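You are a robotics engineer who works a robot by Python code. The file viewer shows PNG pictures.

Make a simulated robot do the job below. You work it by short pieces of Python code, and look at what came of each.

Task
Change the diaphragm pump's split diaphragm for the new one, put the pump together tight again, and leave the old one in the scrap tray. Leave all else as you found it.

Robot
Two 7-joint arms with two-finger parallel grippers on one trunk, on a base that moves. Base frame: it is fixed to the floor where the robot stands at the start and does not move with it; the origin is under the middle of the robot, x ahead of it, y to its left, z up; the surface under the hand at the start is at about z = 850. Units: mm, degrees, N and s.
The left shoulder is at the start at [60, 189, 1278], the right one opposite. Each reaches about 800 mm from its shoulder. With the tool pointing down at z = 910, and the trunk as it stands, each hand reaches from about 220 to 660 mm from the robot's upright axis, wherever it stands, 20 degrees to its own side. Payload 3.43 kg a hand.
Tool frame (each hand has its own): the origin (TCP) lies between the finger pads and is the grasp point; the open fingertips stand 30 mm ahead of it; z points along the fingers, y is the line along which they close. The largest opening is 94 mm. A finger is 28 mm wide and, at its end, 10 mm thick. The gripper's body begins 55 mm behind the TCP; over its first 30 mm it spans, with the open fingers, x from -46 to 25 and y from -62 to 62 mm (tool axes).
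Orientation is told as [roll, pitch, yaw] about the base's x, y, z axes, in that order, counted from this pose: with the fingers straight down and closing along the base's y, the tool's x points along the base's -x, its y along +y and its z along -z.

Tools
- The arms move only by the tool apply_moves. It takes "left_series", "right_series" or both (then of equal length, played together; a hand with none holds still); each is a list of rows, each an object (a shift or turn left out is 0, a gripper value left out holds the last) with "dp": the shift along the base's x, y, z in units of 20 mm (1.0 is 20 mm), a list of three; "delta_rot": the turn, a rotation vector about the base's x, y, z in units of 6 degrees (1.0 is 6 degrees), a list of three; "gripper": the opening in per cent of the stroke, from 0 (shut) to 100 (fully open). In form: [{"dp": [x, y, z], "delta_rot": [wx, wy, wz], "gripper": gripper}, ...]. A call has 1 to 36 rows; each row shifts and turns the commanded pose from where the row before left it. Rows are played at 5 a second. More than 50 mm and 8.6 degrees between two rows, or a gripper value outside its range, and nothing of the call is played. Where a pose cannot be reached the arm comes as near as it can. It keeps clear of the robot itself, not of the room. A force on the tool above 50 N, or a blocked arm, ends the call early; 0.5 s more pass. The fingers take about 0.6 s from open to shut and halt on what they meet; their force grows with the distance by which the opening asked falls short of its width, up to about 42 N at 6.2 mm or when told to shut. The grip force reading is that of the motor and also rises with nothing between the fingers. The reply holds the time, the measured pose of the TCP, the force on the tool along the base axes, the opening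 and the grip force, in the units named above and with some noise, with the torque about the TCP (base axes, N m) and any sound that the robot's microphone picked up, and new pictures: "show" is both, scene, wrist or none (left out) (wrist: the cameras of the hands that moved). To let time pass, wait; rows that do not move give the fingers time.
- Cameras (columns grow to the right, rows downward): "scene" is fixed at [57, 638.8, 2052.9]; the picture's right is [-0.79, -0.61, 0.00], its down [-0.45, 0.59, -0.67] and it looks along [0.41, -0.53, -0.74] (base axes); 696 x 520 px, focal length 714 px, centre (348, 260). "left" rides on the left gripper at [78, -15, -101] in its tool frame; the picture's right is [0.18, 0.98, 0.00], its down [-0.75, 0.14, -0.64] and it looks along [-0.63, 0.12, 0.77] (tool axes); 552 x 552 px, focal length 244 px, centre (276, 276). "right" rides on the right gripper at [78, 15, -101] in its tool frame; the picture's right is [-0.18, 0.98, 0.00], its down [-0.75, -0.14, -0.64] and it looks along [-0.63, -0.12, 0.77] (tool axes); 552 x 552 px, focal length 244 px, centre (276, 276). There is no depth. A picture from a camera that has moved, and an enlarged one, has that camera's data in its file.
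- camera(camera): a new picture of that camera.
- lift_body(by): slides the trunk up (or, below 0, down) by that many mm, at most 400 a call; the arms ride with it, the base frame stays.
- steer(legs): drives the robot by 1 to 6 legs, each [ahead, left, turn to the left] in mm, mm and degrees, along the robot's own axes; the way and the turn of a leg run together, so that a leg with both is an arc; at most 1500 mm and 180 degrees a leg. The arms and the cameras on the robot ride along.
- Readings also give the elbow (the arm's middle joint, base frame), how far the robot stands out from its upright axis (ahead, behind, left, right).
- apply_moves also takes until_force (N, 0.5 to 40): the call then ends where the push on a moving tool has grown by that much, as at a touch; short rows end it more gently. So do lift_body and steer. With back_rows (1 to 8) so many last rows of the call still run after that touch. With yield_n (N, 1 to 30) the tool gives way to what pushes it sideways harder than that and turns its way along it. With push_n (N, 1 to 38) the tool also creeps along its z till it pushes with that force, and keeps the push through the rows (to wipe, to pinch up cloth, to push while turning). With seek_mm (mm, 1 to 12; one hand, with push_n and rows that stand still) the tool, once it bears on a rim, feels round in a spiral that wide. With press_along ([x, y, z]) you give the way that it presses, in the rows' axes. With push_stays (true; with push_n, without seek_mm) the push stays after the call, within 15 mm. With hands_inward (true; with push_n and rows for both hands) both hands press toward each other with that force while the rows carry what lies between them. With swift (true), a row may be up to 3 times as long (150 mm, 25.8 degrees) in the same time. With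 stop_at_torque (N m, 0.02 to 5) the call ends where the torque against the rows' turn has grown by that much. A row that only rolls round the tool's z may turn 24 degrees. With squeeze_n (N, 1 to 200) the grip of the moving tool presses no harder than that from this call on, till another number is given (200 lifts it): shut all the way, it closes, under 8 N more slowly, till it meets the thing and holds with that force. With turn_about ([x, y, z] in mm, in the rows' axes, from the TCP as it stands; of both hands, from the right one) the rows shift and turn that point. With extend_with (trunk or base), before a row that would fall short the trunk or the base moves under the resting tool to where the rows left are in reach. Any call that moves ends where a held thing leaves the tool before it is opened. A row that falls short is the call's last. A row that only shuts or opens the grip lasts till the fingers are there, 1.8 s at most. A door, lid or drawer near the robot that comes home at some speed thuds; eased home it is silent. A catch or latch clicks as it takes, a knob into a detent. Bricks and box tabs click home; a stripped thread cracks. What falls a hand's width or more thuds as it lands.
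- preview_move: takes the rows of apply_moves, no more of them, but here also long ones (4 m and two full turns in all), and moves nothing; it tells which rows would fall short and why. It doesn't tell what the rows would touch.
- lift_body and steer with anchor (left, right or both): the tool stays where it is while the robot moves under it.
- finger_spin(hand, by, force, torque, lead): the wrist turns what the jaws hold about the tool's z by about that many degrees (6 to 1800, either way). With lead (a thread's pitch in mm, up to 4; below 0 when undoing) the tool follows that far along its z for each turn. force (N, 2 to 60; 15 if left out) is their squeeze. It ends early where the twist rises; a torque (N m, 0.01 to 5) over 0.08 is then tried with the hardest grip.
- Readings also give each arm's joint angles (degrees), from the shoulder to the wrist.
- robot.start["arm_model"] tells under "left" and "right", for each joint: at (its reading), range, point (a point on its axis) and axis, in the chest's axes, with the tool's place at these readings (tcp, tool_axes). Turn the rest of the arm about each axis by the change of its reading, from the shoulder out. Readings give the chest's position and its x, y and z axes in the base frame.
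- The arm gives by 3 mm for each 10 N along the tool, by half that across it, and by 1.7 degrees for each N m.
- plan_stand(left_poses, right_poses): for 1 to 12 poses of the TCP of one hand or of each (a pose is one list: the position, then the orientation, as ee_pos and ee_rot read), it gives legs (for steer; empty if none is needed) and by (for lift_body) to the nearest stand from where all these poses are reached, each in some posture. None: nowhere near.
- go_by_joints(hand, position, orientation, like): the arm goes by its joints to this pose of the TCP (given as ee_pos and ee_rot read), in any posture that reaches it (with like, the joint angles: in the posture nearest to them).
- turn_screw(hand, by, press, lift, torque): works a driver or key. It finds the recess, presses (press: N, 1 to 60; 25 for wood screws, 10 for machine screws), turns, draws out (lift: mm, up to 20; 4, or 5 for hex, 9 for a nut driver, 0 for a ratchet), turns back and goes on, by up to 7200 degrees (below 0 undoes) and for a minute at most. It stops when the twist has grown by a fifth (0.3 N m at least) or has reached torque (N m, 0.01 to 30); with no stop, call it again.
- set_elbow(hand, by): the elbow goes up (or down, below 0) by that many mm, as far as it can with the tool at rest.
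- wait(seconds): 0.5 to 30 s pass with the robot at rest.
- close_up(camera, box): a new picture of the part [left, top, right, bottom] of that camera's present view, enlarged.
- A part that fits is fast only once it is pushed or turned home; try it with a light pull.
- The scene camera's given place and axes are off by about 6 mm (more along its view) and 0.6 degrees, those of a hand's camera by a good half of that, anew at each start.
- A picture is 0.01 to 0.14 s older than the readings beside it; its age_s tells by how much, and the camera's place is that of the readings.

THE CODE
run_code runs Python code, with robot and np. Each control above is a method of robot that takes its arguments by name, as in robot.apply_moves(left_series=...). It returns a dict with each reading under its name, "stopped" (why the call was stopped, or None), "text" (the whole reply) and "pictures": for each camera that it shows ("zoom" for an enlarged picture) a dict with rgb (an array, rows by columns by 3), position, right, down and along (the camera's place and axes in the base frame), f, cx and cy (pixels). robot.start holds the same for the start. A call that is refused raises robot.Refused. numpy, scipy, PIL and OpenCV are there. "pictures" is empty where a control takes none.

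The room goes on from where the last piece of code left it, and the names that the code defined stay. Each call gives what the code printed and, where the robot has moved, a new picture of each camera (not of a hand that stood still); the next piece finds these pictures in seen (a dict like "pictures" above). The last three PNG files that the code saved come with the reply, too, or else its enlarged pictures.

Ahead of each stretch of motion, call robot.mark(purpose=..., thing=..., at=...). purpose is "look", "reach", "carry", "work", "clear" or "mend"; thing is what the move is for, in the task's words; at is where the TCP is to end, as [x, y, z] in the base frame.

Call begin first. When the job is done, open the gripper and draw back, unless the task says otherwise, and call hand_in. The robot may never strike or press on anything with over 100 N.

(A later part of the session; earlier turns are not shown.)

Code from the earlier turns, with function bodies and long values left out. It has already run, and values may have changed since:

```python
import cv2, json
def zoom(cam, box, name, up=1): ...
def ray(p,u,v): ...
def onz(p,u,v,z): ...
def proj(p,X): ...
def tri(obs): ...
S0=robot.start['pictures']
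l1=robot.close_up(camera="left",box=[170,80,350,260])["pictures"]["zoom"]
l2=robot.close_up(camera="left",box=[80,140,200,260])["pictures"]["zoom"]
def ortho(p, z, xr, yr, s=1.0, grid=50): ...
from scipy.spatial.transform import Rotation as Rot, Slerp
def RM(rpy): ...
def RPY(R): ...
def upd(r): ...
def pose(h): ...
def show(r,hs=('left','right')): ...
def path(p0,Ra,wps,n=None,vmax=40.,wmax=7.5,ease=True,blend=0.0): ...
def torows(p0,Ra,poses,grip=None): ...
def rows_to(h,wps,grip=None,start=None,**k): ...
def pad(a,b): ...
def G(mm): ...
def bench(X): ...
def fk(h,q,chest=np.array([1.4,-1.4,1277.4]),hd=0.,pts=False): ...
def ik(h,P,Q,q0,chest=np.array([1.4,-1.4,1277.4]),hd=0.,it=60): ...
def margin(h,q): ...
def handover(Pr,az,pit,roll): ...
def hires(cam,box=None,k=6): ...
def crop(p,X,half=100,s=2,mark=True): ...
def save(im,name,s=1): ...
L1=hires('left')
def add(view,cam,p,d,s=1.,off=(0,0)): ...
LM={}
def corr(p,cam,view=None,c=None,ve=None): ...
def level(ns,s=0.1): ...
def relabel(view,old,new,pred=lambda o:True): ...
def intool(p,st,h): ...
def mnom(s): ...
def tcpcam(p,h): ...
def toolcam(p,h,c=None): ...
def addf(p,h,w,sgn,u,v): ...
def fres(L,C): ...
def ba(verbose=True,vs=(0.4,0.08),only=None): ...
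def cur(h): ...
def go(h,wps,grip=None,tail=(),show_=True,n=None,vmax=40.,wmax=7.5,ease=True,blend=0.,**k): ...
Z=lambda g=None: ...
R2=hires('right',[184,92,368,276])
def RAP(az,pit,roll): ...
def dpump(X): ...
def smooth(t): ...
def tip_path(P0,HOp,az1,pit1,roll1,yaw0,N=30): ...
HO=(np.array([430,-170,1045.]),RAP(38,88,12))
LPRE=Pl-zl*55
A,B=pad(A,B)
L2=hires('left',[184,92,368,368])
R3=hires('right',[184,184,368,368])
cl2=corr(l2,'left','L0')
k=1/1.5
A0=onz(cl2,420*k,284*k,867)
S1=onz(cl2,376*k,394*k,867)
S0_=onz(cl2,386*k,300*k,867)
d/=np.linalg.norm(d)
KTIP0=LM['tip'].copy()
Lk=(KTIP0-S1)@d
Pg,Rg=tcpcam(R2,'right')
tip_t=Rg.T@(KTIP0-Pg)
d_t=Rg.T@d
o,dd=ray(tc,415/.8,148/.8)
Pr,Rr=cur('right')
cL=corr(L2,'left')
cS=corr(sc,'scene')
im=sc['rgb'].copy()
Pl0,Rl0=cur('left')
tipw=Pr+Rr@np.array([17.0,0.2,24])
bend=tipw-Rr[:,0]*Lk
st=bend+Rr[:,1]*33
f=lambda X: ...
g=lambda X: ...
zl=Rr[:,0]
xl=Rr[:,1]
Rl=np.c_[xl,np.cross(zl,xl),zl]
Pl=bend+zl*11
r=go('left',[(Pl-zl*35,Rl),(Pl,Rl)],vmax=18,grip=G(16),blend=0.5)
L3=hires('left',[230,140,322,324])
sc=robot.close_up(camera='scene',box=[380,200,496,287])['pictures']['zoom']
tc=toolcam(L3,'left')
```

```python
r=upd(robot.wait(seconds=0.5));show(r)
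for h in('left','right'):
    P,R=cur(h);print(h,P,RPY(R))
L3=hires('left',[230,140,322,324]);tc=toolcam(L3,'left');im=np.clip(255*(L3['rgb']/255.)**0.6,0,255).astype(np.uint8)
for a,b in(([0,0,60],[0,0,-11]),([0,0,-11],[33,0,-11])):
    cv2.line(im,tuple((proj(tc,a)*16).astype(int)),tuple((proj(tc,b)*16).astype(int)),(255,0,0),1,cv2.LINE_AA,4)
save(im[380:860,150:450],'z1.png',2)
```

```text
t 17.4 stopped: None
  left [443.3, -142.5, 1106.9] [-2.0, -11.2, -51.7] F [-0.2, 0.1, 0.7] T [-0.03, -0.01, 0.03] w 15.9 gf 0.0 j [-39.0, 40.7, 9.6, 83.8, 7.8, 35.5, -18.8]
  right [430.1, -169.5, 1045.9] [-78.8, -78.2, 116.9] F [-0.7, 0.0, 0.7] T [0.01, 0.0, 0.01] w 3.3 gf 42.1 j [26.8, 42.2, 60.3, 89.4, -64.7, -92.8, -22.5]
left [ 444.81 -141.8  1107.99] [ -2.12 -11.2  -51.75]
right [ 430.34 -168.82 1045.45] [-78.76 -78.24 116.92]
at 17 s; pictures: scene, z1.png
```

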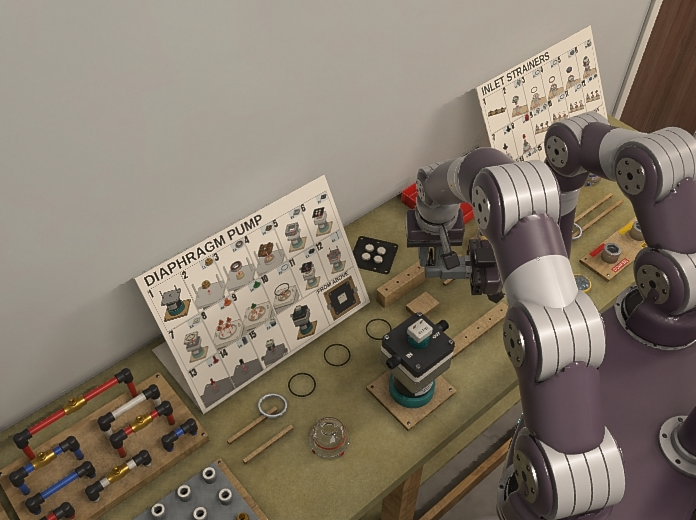

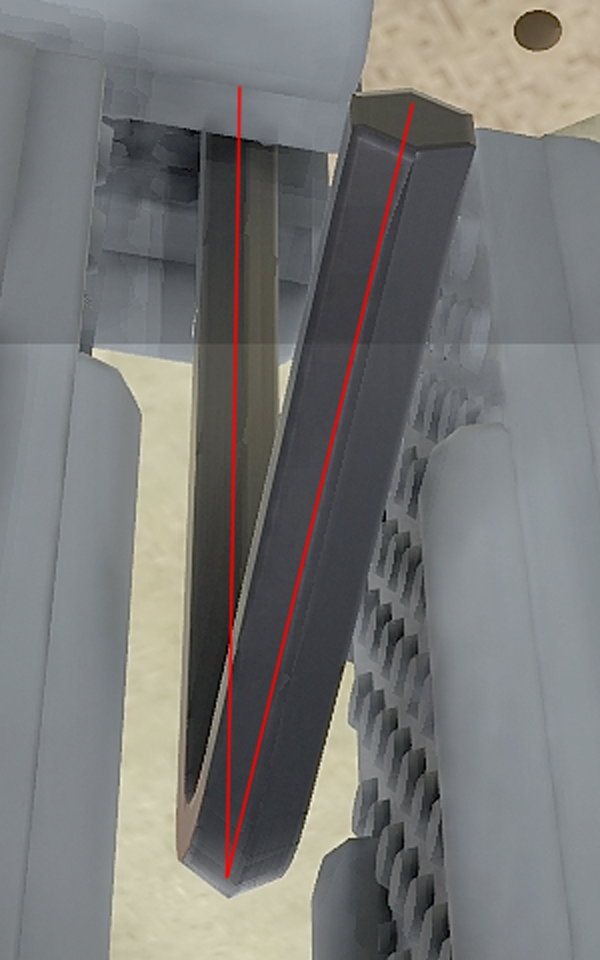

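```python
CMD={'left':(Pl.copy(),Rl.copy()),'right':(Pr.copy(),Rr.copy())}
HAND={'left':(Pl.copy(),Rl.copy()),'right':(Pr.copy(),Rr.copy())}
r=upd(robot.apply_moves(left_series=[Z(0)]));show(r)
if 1.5<r['left_width']<8:
    robot.mark(purpose='clear',thing='hex key',at=Pr.tolist())
    r=upd(robot.apply_moves(right_series=[Z(G(20))]));show(r)
L3=hires('left',[230,140,322,324]);tc=toolcam(L3,'left');im=np.clip(255*(L3['rgb']/255.)**0.6,0,255).astype(np.uint8)
for a,b in(([0,0,81],[0,0,-11]),([0,0,-11],[33,0,-11])):
    cv2.line(im,tuple((proj(tc,a)*16).astype(int)),tuple((proj(tc,b)*16).astype(int)),(255,0,0),1,cv2.LINE_AA,4)
save(im[280:860,150:450],'z1.png',1.7)
```

```text
t 18.0 stopped: None
  left [443.8, -142.8, 1106.9] [-2.0, -11.1, -51.7] F [-0.9, 0.9, 0.6] T [0.0, 0.01, 0.01] w 7.0 gf 42.3 j [-39.0, 40.9, 9.5, 83.6, 7.7, 35.8, -18.8]
  right [430.3, -169.6, 1045.9] [-78.6, -78.2, 116.6] F [0.0, -0.1, 0.3] T [0.03, 0.05, -0.04] w 3.3 gf 41.6 j [26.8, 42.2, 60.2, 89.4, -64.7, -92.8, -22.4]
t 18.6 stopped: None
  left [443.9, -143.0, 1106.9] [-2.0, -11.1, -51.7] F [1.0, -0.2, 0.2] T [-0.02, 0.01, -0.01] w 7.0 gf 42.0 j [-39.0, 40.9, 9.5, 83.5, 7.7, 35.7, -18.8]
  right [430.9, -170.1, 1045.1] [-80.1, -78.1, 118.4] F [0.1, 1.1, -0.3] T [0.03, 0.02, 0.01] w 20.4 gf 0.1 j [27.0, 42.5, 60.1, 89.0, -65.2, -92.9, -22.4]
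at 19 s; pictures: scene, right, left, z1.png
```

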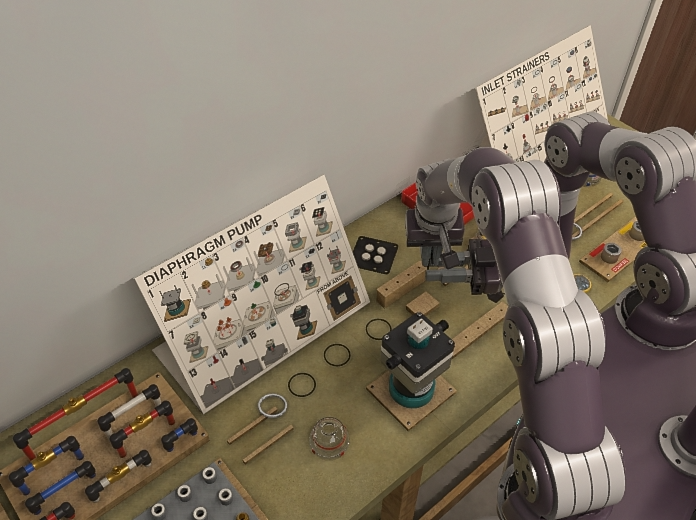

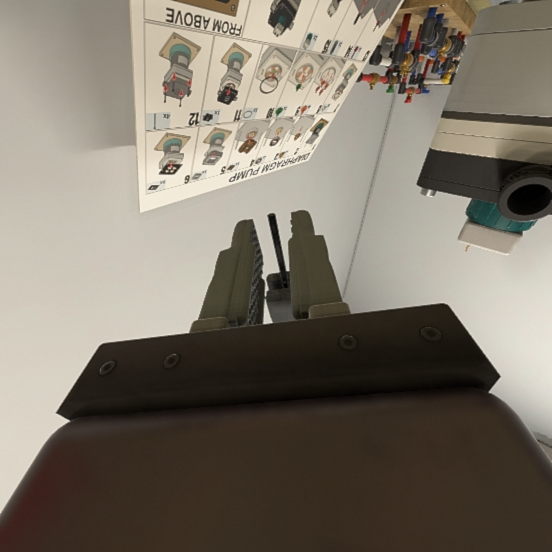

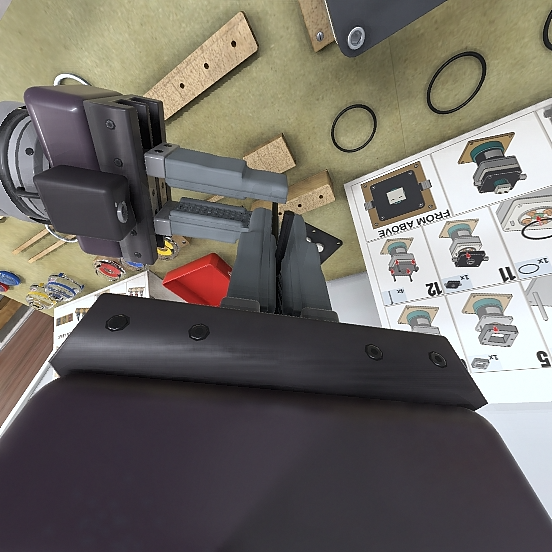

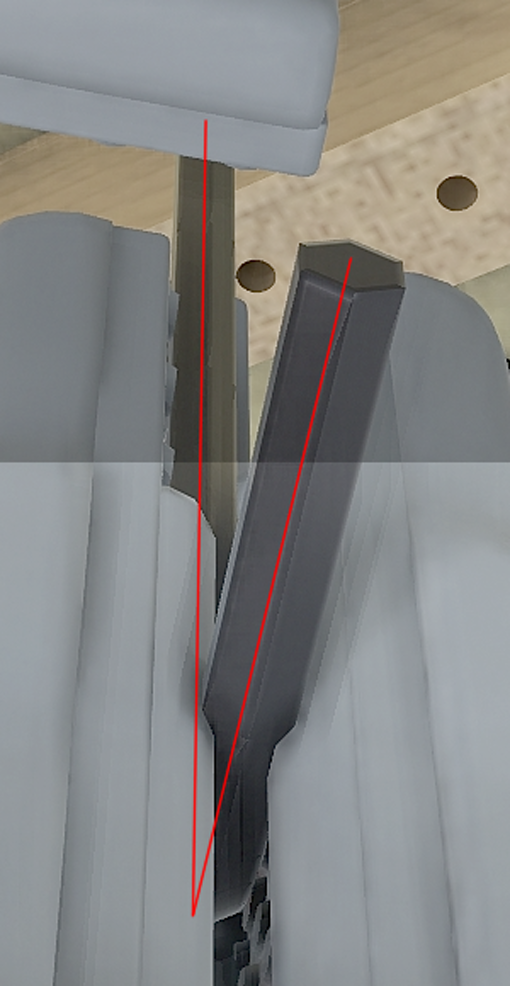

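```python
def onplane(p,u,v,axis,val):
    o,d=ray(p,u,v);return o+d*(val-o[axis])/d[axis]
tc=toolcam(L3,'left')
for x in(11,12.5,14):
    print(x,[onplane(tc,u/1.7+150,v/1.7+280,0,x) for u,v in[(170,486),(195,497),(216,538),(214,850),(270,850),(168,236)]])
tc2=toolcam(L2,'left')
print('near rim',[onplane(tc2,u/.7,v/.7,0,13.5) for u,v in[(268,585),(286,600),(528,627),(507,640)]])
print('far rim',[onplane(tc2,u/.7,v/.7,1,y) for u,v,y in[(462,778,13),(472,770,15.5),(466,690,15.5)]])
im=np.clip(255*(L2['rgb']/255.)**0.7,0,255).astype(np.uint8)
save(im[700:1400,600:1000],'z1.png',1.5)
R4=hires('right',[230,184,322,368]);im=np.clip(255*(R4['rgb']/255.)**0.6,0,255).astype(np.uint8);save(im[100:900],'z2.png',1.3)
```

```text
11 [array([11.  , -3.33,  8.07]), array([11.  , -2.07,  7.42]), array([11.  , -1.02,  3.95]), array([ 11.  ,  -1.03, -20.01]), array([ 11.  ,   1.29, -19.46]), array([11.  , -3.93, 36.03])]
12.5 [array([12.5 , -3.55,  5.47]), array([12.5 , -2.33,  4.84]), array([12.5 , -1.3 ,  1.45]), array([ 12.5 ,  -1.31, -21.93]), array([ 12.5 ,   0.96, -21.39]), array([12.5 , -4.14, 32.75])]
14 [array([14.  , -3.77,  2.88]), array([14.  , -2.58,  2.26]), array([14.  , -1.57, -1.05]), array([ 14.  ,  -1.58, -23.84]), array([ 14.  ,   0.63, -23.32]), array([14.  , -4.34, 29.48])]
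near rim [array([ 13.5 , -15.1 ,   2.85]), array([ 13.5 , -12.87,   0.29]), array([13.5 , 15.13,  3.18]), array([13.5 , 12.29, -0.44])]
far rim [array([-10.43,  13.  ,   3.39]), array([-13.64,  15.5 ,   9.37]), array([-12.89,  15.5 ,  27.26])]
at 19 s; pictures: z1.png, z2.png
```

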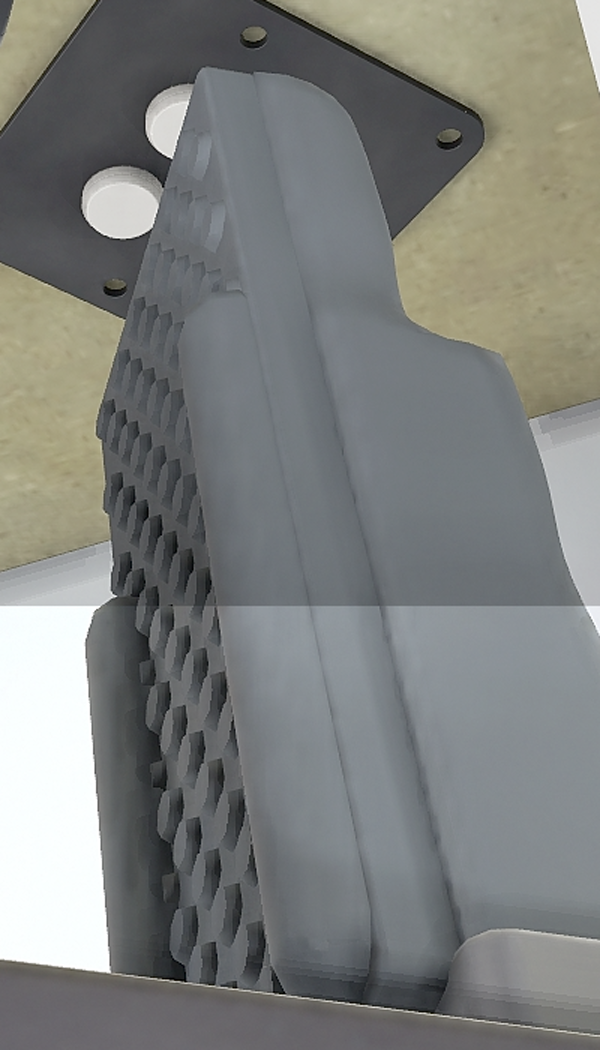

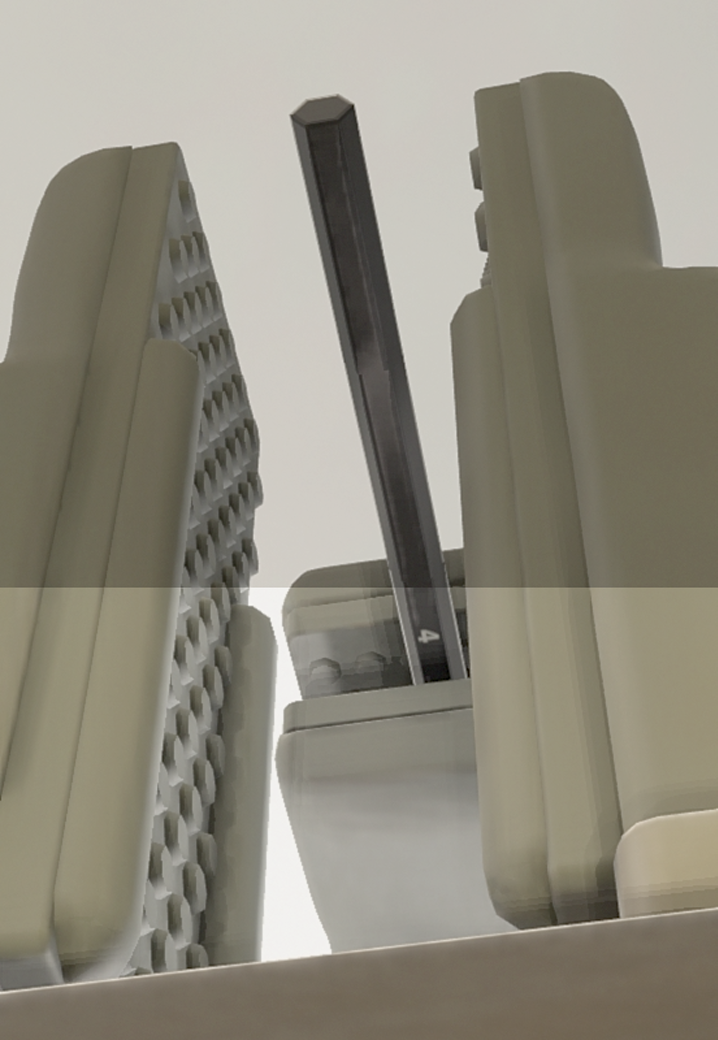

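```python
tcr=toolcam(R4,'right');print('tip in right tool',onplane(tcr,322/1.3,108/1.3+100,2,24))
robot.mark(purpose='mend',thing='hex key',at=(Pl-zl*18).tolist())
r=upd(robot.apply_moves(right_series=[Z(0)]));show(r)
if 2<r['right_width']<5:
    d=(-zl*9/20).tolist()
    r=upd(robot.apply_moves(left_series=[Z(G(15)),{'dp':d},{'dp':d},Z(),Z(0)]));show(r)
    CMD['left']=(Pl-zl*18,Rl)
L3=hires('left',[230,140,322,324]);tc=toolcam(L3,'left');im=np.clip(255*(L3['rgb']/255.)**0.6,0,255).astype(np.uint8)
for a,b in(([0,0,99],[0,0,7]),([0,0,7],[33,0,7])):
    cv2.line(im,tuple((proj(tc,a)*16).astype(int)),tuple((proj(tc,b)*16).astype(int)),(255,0,0),1,cv2.LINE_AA,4)
save(im[230:810,150:450],'z1.png',1.7)
```

```text
tip in right tool [17.23  0.6  24.  ]
t 19.2 stopped: None
  left [443.8, -142.8, 1106.9] [-2.0, -11.1, -51.7] F [0.1, 0.3, -0.3] T [0.0, -0.01, -0.01] w 7.0 gf 42.2 j [-39.0, 40.9, 9.5, 83.6, 7.7, 35.7, -18.8]
  right [431.8, -169.6, 1045.8] [-79.8, -78.3, 118.2] F [-0.1, -0.6, 0.1] T [0.01, 0.0, -0.02] w 3.2 gf 41.8 j [26.9, 42.5, 60.1, 89.1, -65.1, -92.9, -22.4]
t 21.0 stopped: None
  left [441.9, -139.5, 1124.3] [-2.2, -11.6, -51.7] F [-1.1, 1.2, 0.2] T [-0.05, 0.01, -0.03] w 3.5 gf 42.1 j [-38.7, 38.4, 9.2, 84.8, 7.8, 37.0, -19.1]
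  right [431.9, -169.7, 1045.7] [-79.9, -78.2, 118.3] F [0.5, -0.2, 0.4] T [0.04, 0.02, 0.01] w 3.2 gf 42.4 j [26.9, 42.5, 60.1, 89.0, -65.1, -92.9, -22.3]
at 21 s; pictures: scene, right, left, z1.png
```

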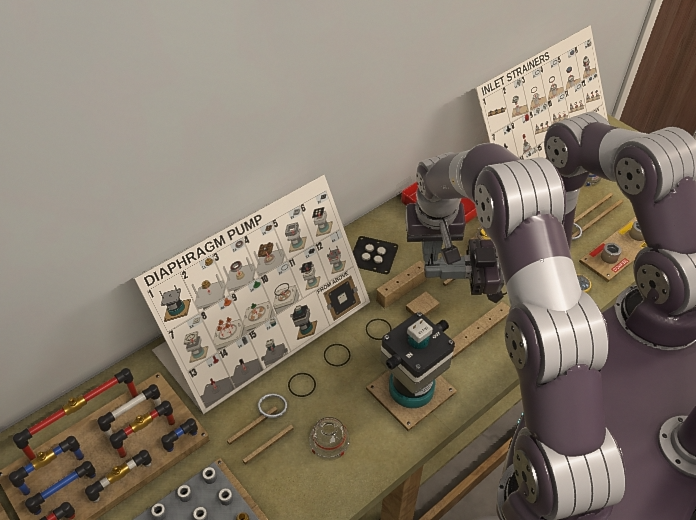

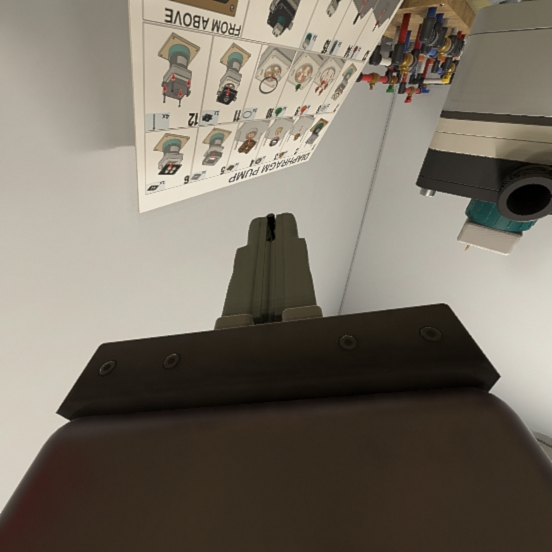

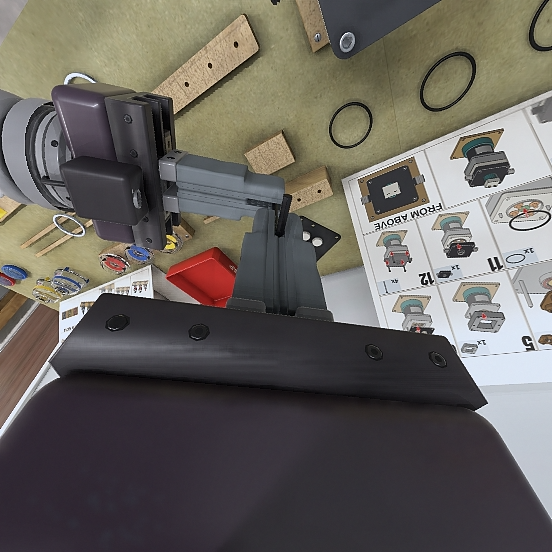

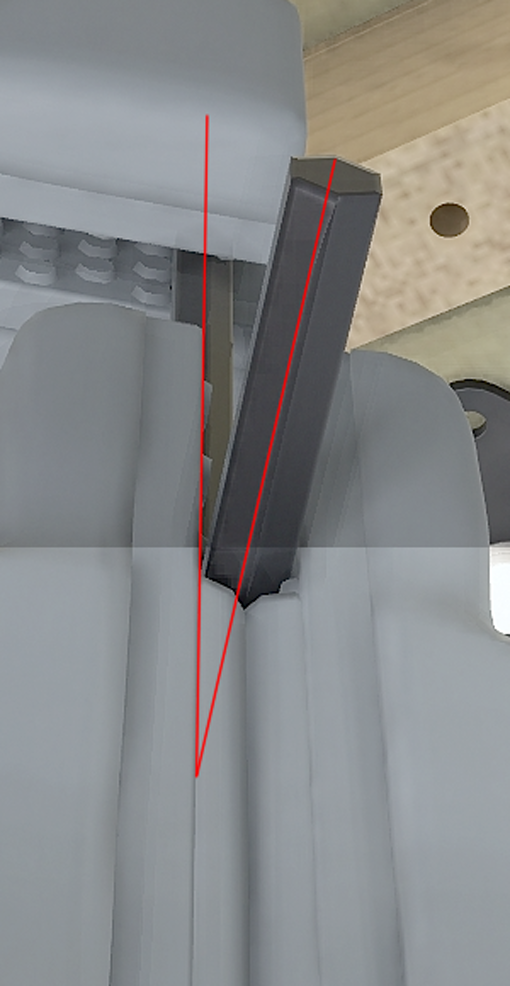

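```python
LM['Sfr']=LM['Snr']+LM['Sfl']-LM['Snl']
KZ=Lk+7
def est(h):
    P1,R1_=cur(h);P2,R2_=pose(h)
    return (P1+P2)/2,Rot.from_matrix([R1_,R2_]).mean().as_matrix()
def untip(P0,R0_,az0,pit0,roll0,P1,yaw1,back=35,N=30):
    w=[];Pb=P0-R0_[:,2]*back
    w.append((Pb,R0_))
    for t in np.linspace(0,1,N+1)[1:]:
        pos=Pb+(P1-Pb)*smooth(t)
        a0=np.degrees(np.arctan2(pos[1]+188.5,pos[0]-61))
        pit=pit0*(1-t);az=a0+(az0-a0)*smooth((pit-35)/(pit0-35))
        a1=np.degrees(np.arctan2(P1[1]+188.5,P1[0]-61))
        w.append((pos,RAP(az,pit,roll0*(1-t)+(yaw1-a1)*t)))
    return w
RW=np.array([420,-285,1085.])
wr=untip(Pr,HO[1],38,88,12,RW,-12)
A=[Z(G(20))]+rows_to('right',wr,start=(CMD['right'][0],HO[1]),vmax=25,wmax=7.8,blend=0.7)
tgt=LM['Sfr']+[0,0,KZ+7]
P,R=CMD['left']
Bq=rows_to('left',[(P+[-3,6,18],RM([-1,-8,-52])),(tgt+[0,0,12],[0,0,-52]),(tgt,[0,0,-52])],start=(P,R),vmax=16,blend=0.8)
B=[Z()]*4+Bq
A,B=pad(A,B);print(len(A),len(Bq))
pv=robot.preview_move(left_series=B,right_series=A)['text'];print(pv)
if pv.startswith('every'):
    robot.mark(purpose='carry',thing='hex key to the first head screw',at=tgt.tolist())
    r=upd(robot.apply_moves(left_series=B,right_series=A));show(r)
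    CMD['left']=(tgt,RM([0,0,-52]));CMD['right']=(RW,RM([0,0,-12]))
    for h in('left','right'): P,R=cur(h);print(h,P,RPY(R),CMD[h][0])
    L4=hires('left',[230,100,322,284]);save(L4,'z1.png',0.9)
```

```text
19 8
every row is in reach
t 25.5 stopped: None
  left [412.6, -71.1, 1128.8] [0.2, 0.1, -52.1] F [0.8, 0.5, 0.3] T [0.03, 0.02, 0.04] w 3.1 gf 42.1 j [-36.5, 32.9, 10.6, 91.9, -0.3, 44.4, -15.4]
  right [420.6, -285.3, 1084.9] [0.1, 0.0, -12.2] F [-0.1, 0.6, -0.3] T [0.01, 0.04, 0.0] w 20.1 gf 0.0 j [15.0, 24.6, 21.3, 103.7, 0.2, 30.2, -2.9]
left [ 413.32  -71.81 1127.64] [  0.21   0.01 -52.12] [ 412.72  -70.48 1128.88]
right [ 421.03 -286.77 1083.26] [  0.15   0.   -12.19] [ 420. -285. 1085.]
at 26 s; pictures: scene, right, left, z1.png
```

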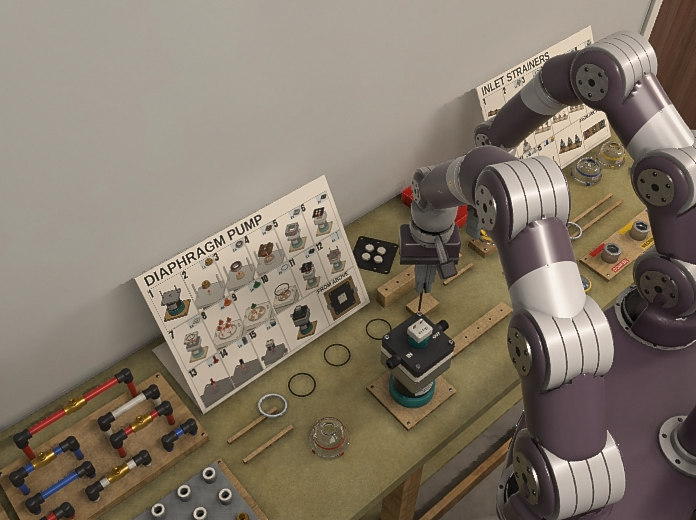

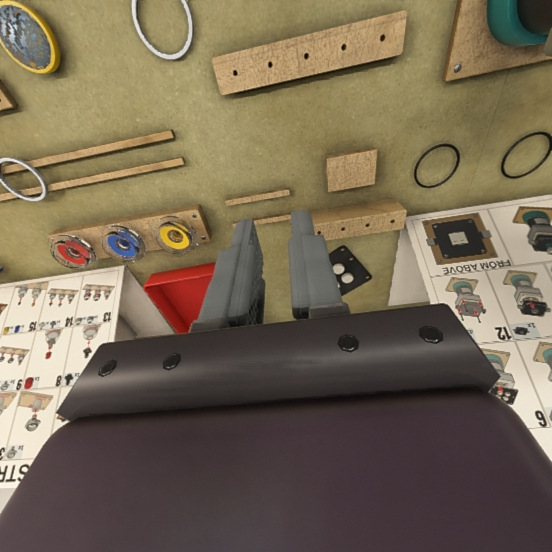

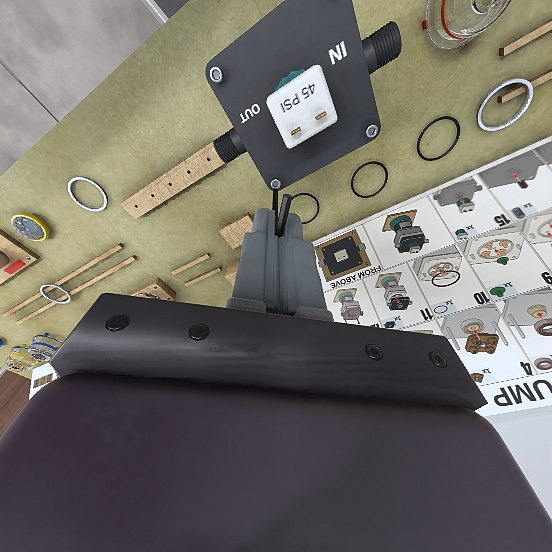

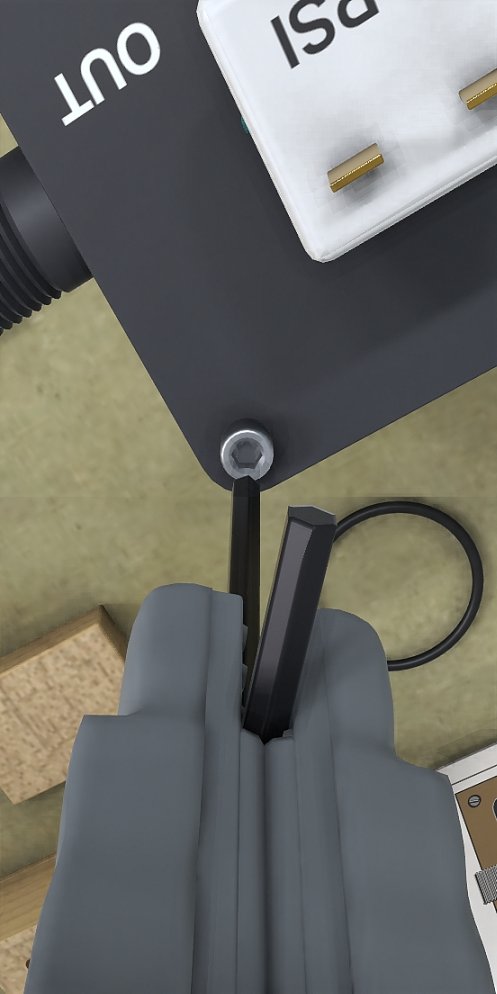

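```python
tc=toolcam(L4,'left')
print('tip corner pred',proj(tc,[2.3,0,KZ])*.9,'centre',proj(tc,[0,0,KZ])*.9,'short',proj(tc,[33,0,7])*.9)
print('tip corner',onplane(tc,247.5/.9,476/.9,2,KZ),'short',onplane(tc,311/.9,516/.9,2,7))
print('screw in tool',[onplane(tc,246.5/.9,453.5/.9,2,z) for z in(KZ+5,KZ+7)])
sc=robot.close_up(camera='scene',box=[370,270,486,357])['pictures']['zoom'];cS=corr(sc,'scene');im=sc['rgb'].copy()
for X in(LM['Sfr'],LM['Sfr']+[0,0,7],LM['Sfl'],LM['Snr']): cv2.drawMarker(im,tuple(np.round(proj(cS,X)-.5).astype(int)),(255,0,0),cv2.MARKER_CROSS,7,1)
save(im[100:400,150:550],'z1.png',2.5)
```

```text
tip corner pred [247.11 467.76] centre [244.29 482.73] short [311.99 506.98]
tip corner [ 1.09  0.29 99.38] short [32.25  0.08  7.  ]
screw in tool [array([  2.64,  -0.18, 104.38]), array([  1.95,  -0.06, 106.38])]
at 26 s; pictures: z1.png
```

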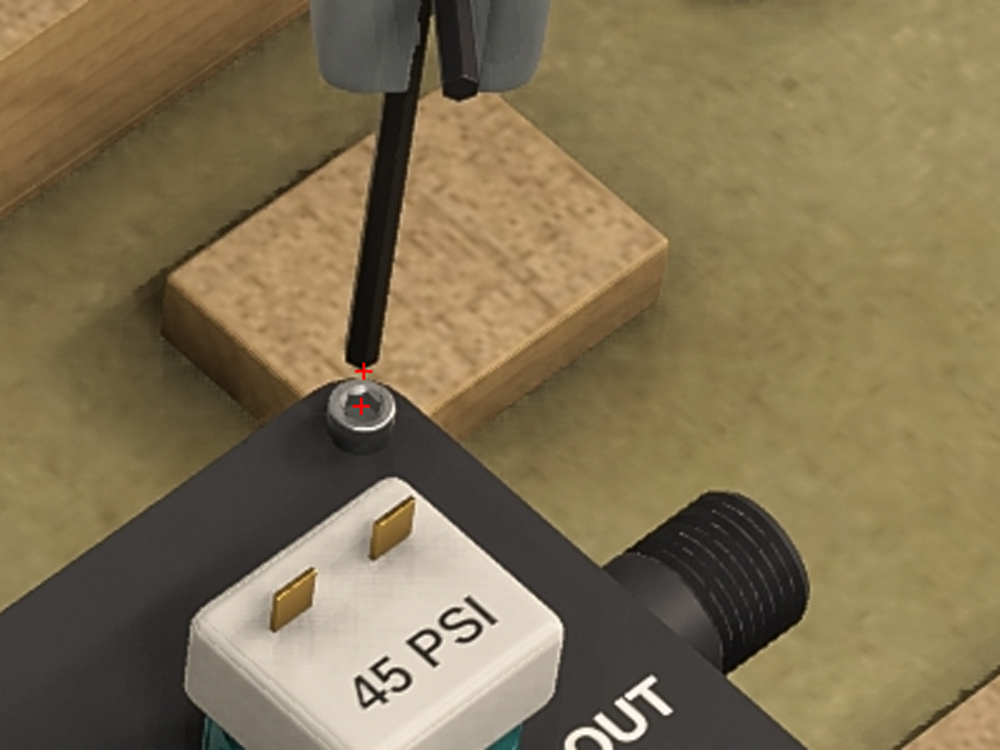

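```python
P,R=CMD['left'];d=R[:,0]*2.6+R[:,1]*(-0.3)
robot.mark(purpose='work',thing='far right head screw',at=(P+d-[0,0,9]).tolist())
r=upd(robot.apply_moves(left_series=[{'dp':(d/20).tolist()}]));show(r,('left',))
L4=hires('left',[230,130,322,222]);tc=toolcam(L4,'left');save(L4,'z1.png',1.5)
```

```text
t 26.0 stopped: None
  left [410.4, -69.5, 1128.4] [0.2, 0.0, -52.1] F [-0.4, 1.1, 0.2] T [0.03, -0.01, -0.01] w 3.1 gf 42.3 j [-36.4, 32.4, 10.8, 92.5, -0.3, 44.1, -15.5]
at 26 s; pictures: scene, z1.png
```

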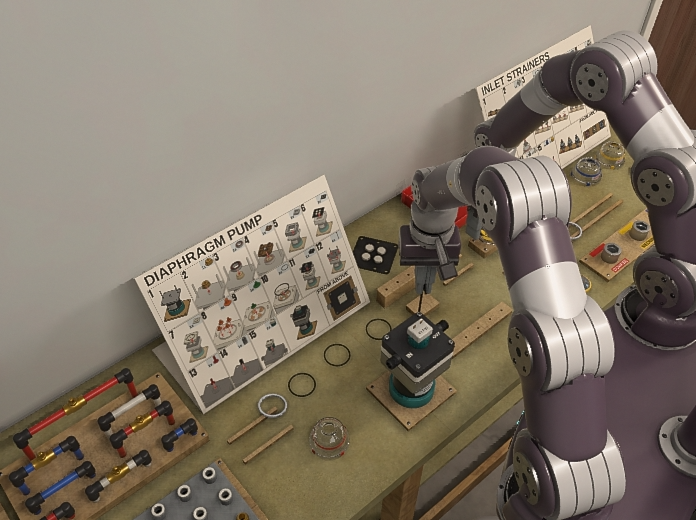

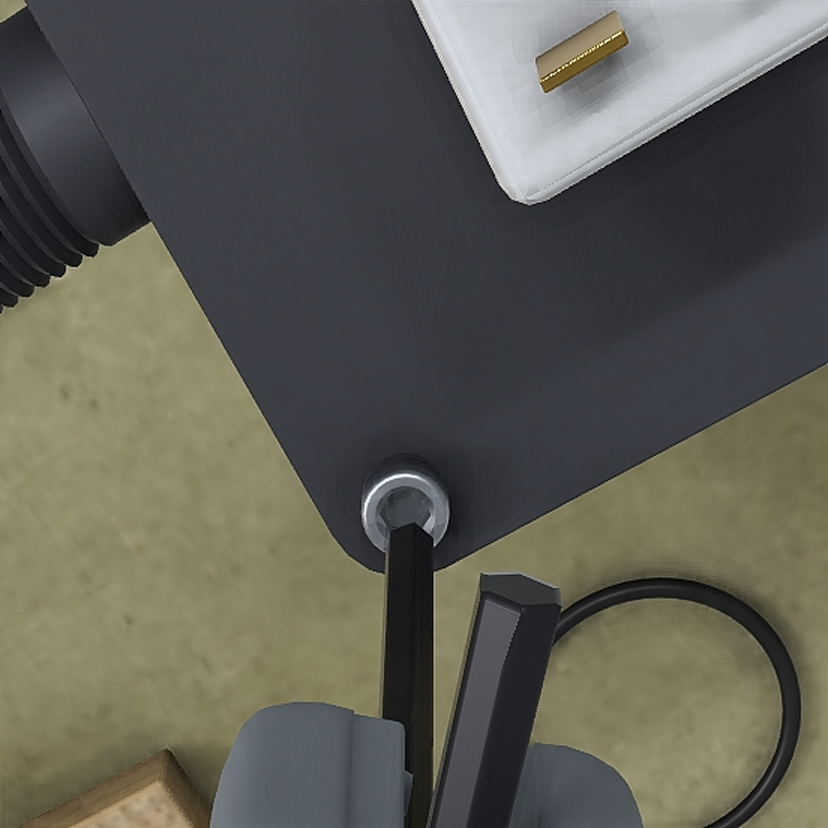

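```python
r=upd(robot.turn_screw(hand='left',by=-360,press=10,lift=5));print(r['text'])
L5=hires('left',[230,130,322,222]);save(L5,'z1.png',1.5)
```

```text
t: 88.7
left_ee_pos: [413.8, -67.9, 1122.6]
left_ee_rot: [-0.3, 1.1, -67.3]
left_force: [-0.8, -0.5, 0.1]
left_mean force: [-0.14, 0.02, 3.45]
left_wrist_torque: [-0.02, 0.02, 0.02]
left_width: 3.0
left_finger_force: 42.2
left_joint angles: [-36.0, 31.1, 16.5, 87.3, -0.5, 46.0, -31.0]
left_elbow: [240.3, 57.1, 1495.9]
right_ee_pos: [421.1, -285.2, 1084.7]
right_ee_rot: [0.1, -0.1, -12.2]
right_force: [-0.2, -0.8, 1.0]
right_mean force: [-0.01, 0.0, -0.01]
right_wrist_torque: [-0.01, 0.01, 0.02]
right_width: 20.1
right_finger_force: 0.1
right_joint angles: [15.0, 24.6, 21.3, 103.7, 0.2, 30.2, -3.0]
right_elbow: [257.9, -243.0, 1508.9]
trunk travel left (down, up): [-850.0, 140.0]
robot x, y, heading: [1.9, -3.3, -0.2]
stands out: [471.0, 230.0, 279.0, 338.0]
chest position: [1.7, -1.9, 1277.5]
chest axes: [[1.0, 0.0, -0.0019], [0.0, 1.0, 0.0011], [0.0019, -0.0011, 1.0]]
turned: 0.0
stopped: the bit has found no recess
at 89 s; pictures: scene, left, z1.png
```

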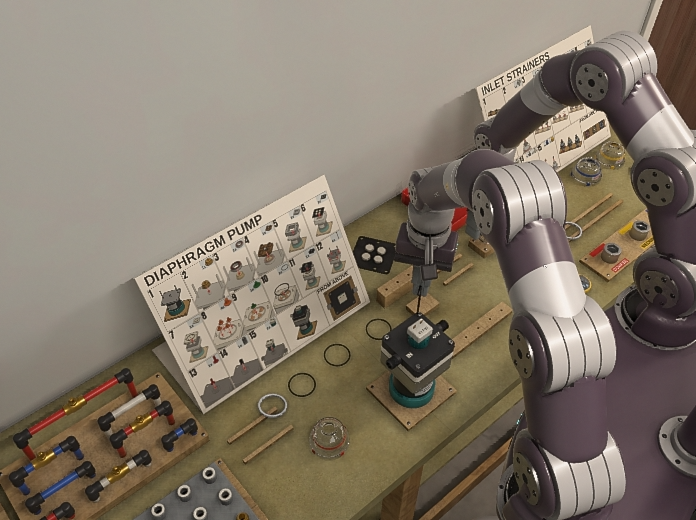

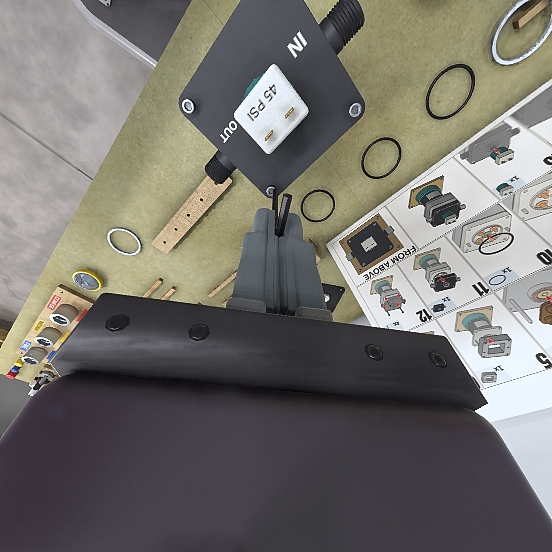

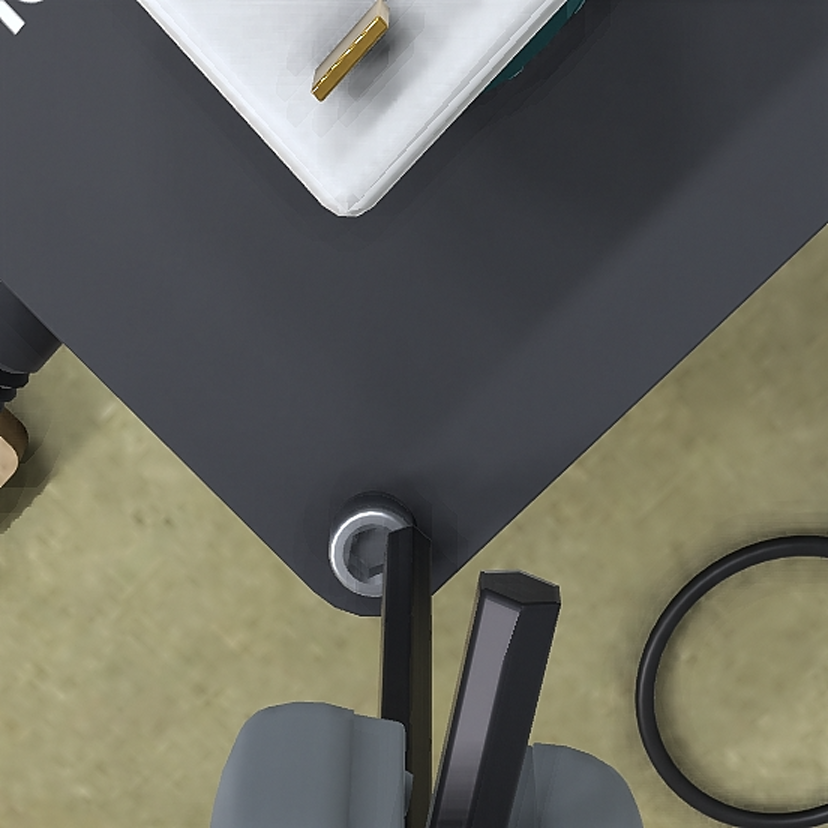

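```python
L5=hires('left',[150,0,426,276]);save(L5,'z2.png',0.6)
def topview(p,X,half=6,s=35):
    return ortho(p,X[2],(X[0]-half,X[0]+half),(X[1]-half,X[1]+half),s,0)
rows=[]
for p,cam,v in((L5,'left',None),(L1,'left','L1'),(l1,'left','L0')):
    c=corr(p,cam,v);rows.append(np.hstack([topview(c,LM[n],6,22) for n in('Sfr','Snr','Snl','Sfl')]))
save(np.vstack(rows),'z1.png')
```

```text
at 89 s; pictures: z2.png, z1.png
```

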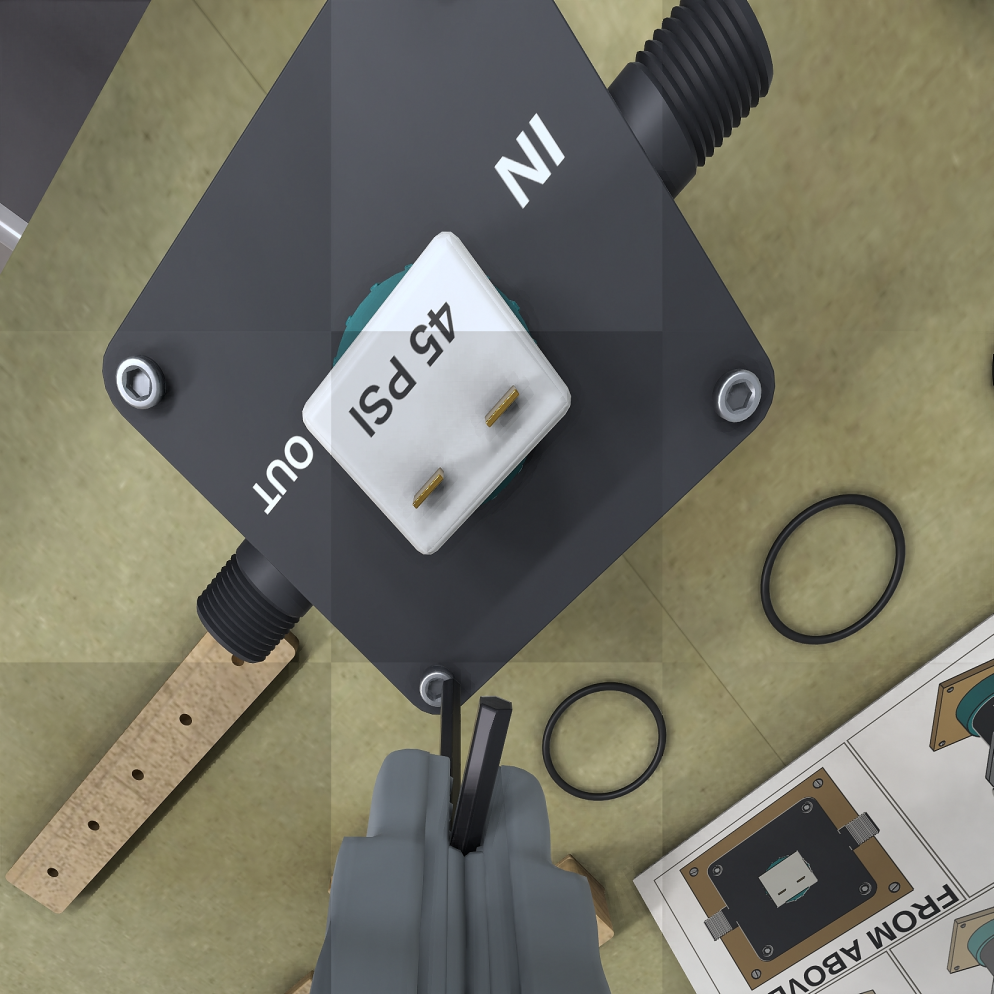

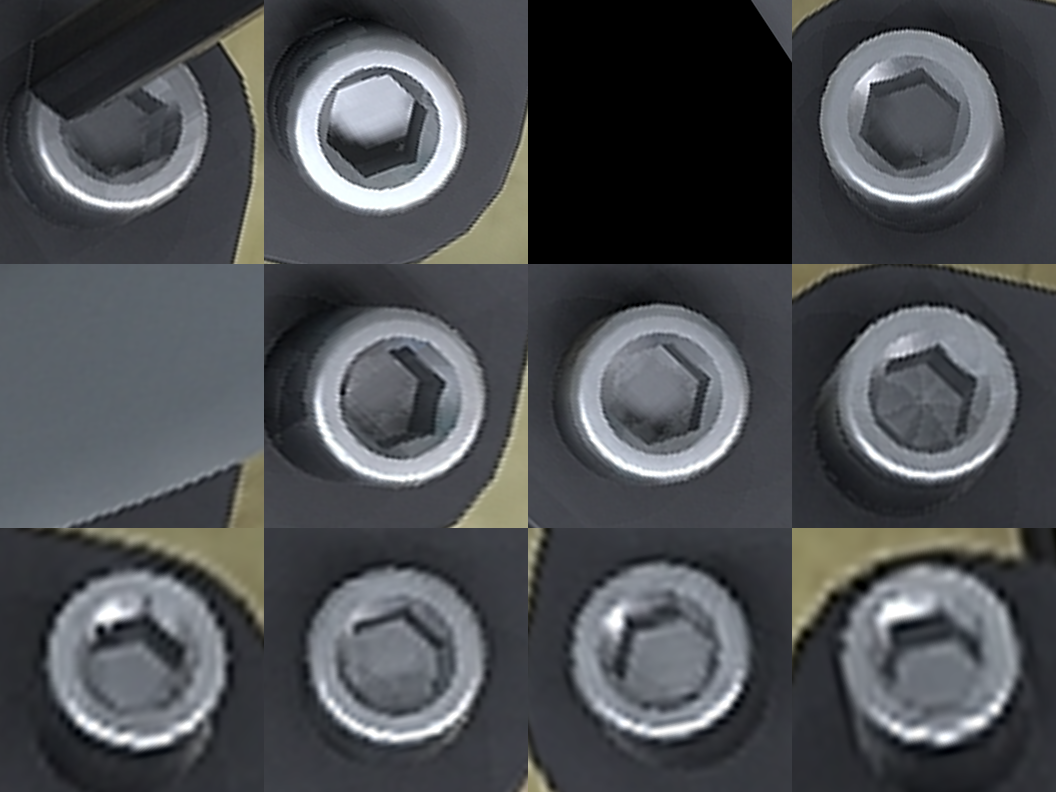

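```python
def scene_at(X,half=58):
    u,v=proj(corr(S0['scene'],'scene'),X);u=int(round(u));v=int(round(v))
    return robot.close_up(camera='scene',box=[u-half,v-half*0.75,u+half,v+half*0.75])['pictures']['zoom']
def gam(im,g=0.6): return np.clip(255*(im/255.)**g,0,255).astype(np.uint8)
def ticks(im,step=50):
    im=np.ascontiguousarray(im)
    for x in range(0,im.shape[1],step):
        for y in range(0,im.shape[0],step): cv2.circle(im,(x,y),1,(255,255,0),-1)
    return im
sc=scene_at(LM['Sfr']);cS=corr(sc,'scene');cL=corr(L5,'left')
save(np.hstack([gam(crop(cS,LM['Sfr'],25,10)),gam(crop(cL,LM['Sfr'],50,5))]),'z1.png')
```

```text
at 89 s; pictures: z1.png
```

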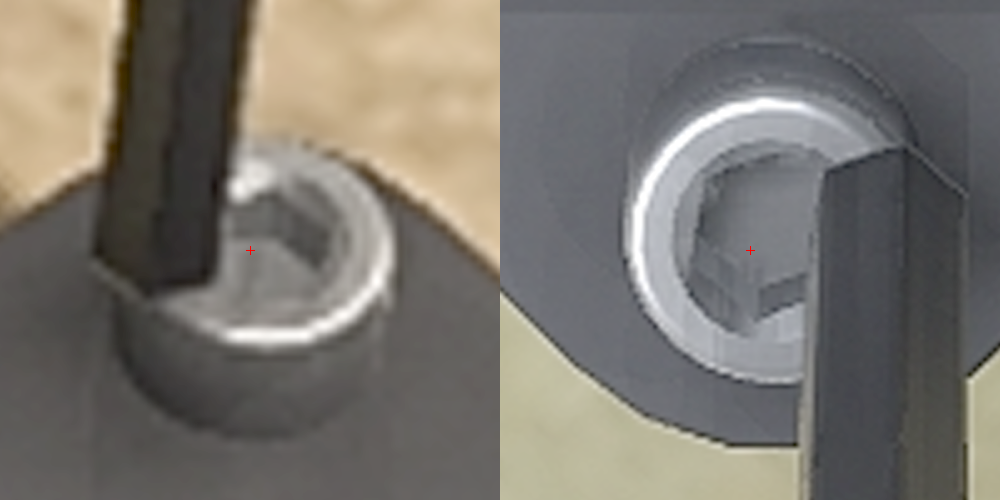

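```python
def uncrop(p,X,half,s,a,b):
    u,v=proj(p,X) if len(X)==3 else X
    return u+(a+0.5-half*s)/s,v+(b+0.5-half*s)/s
def offset2(cA,uvA0,uvA1,cB,uvB0,uvB1,X0):
    """offset of point 1 from point 0 (near X0), from pixel differences in two cameras"""
    J=[];b=[]
    for c,a0,a1 in((cA,uvA0,uvA1),(cB,uvB0,uvB1)):
        j=np.array([(proj(c,X0+e)-proj(c,X0-e))/2 for e in np.eye(3)]).T
        J.append(j);b.append(np.array(a1)-a0)
    J=np.vstack(J);b=np.concatenate(b);d=np.linalg.lstsq(J,b,rcond=None)[0]
    return d,J@d-b
X=LM['Sfr']
d,res=offset2(cS,uncrop(cS,X,25,10,260,240),uncrop(cS,X,25,10,148,298),cL,uncrop(cL,X,50,5,268,238),uncrop(cL,X,50,5,402,147),X)
P,R=est('left');print(d,res,'tip centre',d-R[:,0]*2.31,P,RPY(R))
tc=toolcam(L5,'left');print([onplane(tc,*uncrop(cL,X,50,5,402,147),2,z) for z in(98,99.4,101)])
```

```text
[1.63 4.21 0.24] [-0.79 -0.15 -0.36 -0.05] tip centre [2.52 2.08 0.2 ] [ 414.74  -67.95 1122.68] [ -0.28   1.1  -67.33]
[array([ 1.32,  0.22, 98.  ]), array([ 0.81,  0.31, 99.4 ]), array([  0.23,   0.41, 101.  ])]
at 89 s; pictures: none, as the robot has not moved
```

```python
KT=np.array([-1.7,0.35,100.]);KD=np.array([-0.011,0.003,1]);KD/=np.linalg.norm(KD)
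def keyR(yaw):
    ax=np.cross(KD,[0,0,1.]);Q=Rot.from_rotvec(ax).as_matrix()   # takes KD to tool z
    return RM([0,0,yaw])@Q
def tipmove(dtip,Rnew=None,n=1,**k):
    P,R=est('left');Rnew=R if Rnew is None else Rnew
    w=np.degrees(Rot.from_matrix(Rnew@R.T).as_rotvec())
    dts=np.atleast_2d(dtip);n=len(dts)
    rows=[{'dp':(d/20).tolist(),'delta_rot':(w/6/n).tolist()} for d in dts]
    r=upd(robot.apply_moves(left_series=rows,turn_about=(R@KT).tolist(),**k));show(r,('left',));return r
def look_tip(X,name='z1.png'):
    global cS,cL,Lx
    Lx=hires('left',[230,130,322,222]);cL=corr(Lx,'left');cS=corr(scene_at(X),'scene')
    save(np.hstack([gam(crop(cS,X,25,10)),gam(crop(cL,X,50,5))]),name)
    P,R=est('left');print('tip by readings',P+R@KT-X,RPY(R))
print(keyR(-72.5)@KD)
robot.mark(purpose='mend',thing='far right head screw',at=(LM['Sfr']+[0,0,101]).tolist())
tipmove([[-0.8,-0.7,1.3],[-1.7,-1.4,0]],keyR(-72.5))
look_tip(LM['Sfr'])
```

```text
[ 0. -0. -1.]
t 89.5 stopped: None
  left [412.8, -68.8, 1124.3] [-0.6, 0.3, -72.4] F [-0.2, 0.4, -0.3] T [-0.01, 0.0, -0.03] w 3.0 gf 41.4 j [-36.1, 30.2, 16.8, 88.2, 0.3, 45.2, -36.6]
tip by readings [-0.79 -0.05  1.68] [ -0.55   0.31 -72.49]
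at 90 s; pictures: scene, left, z1.png
```

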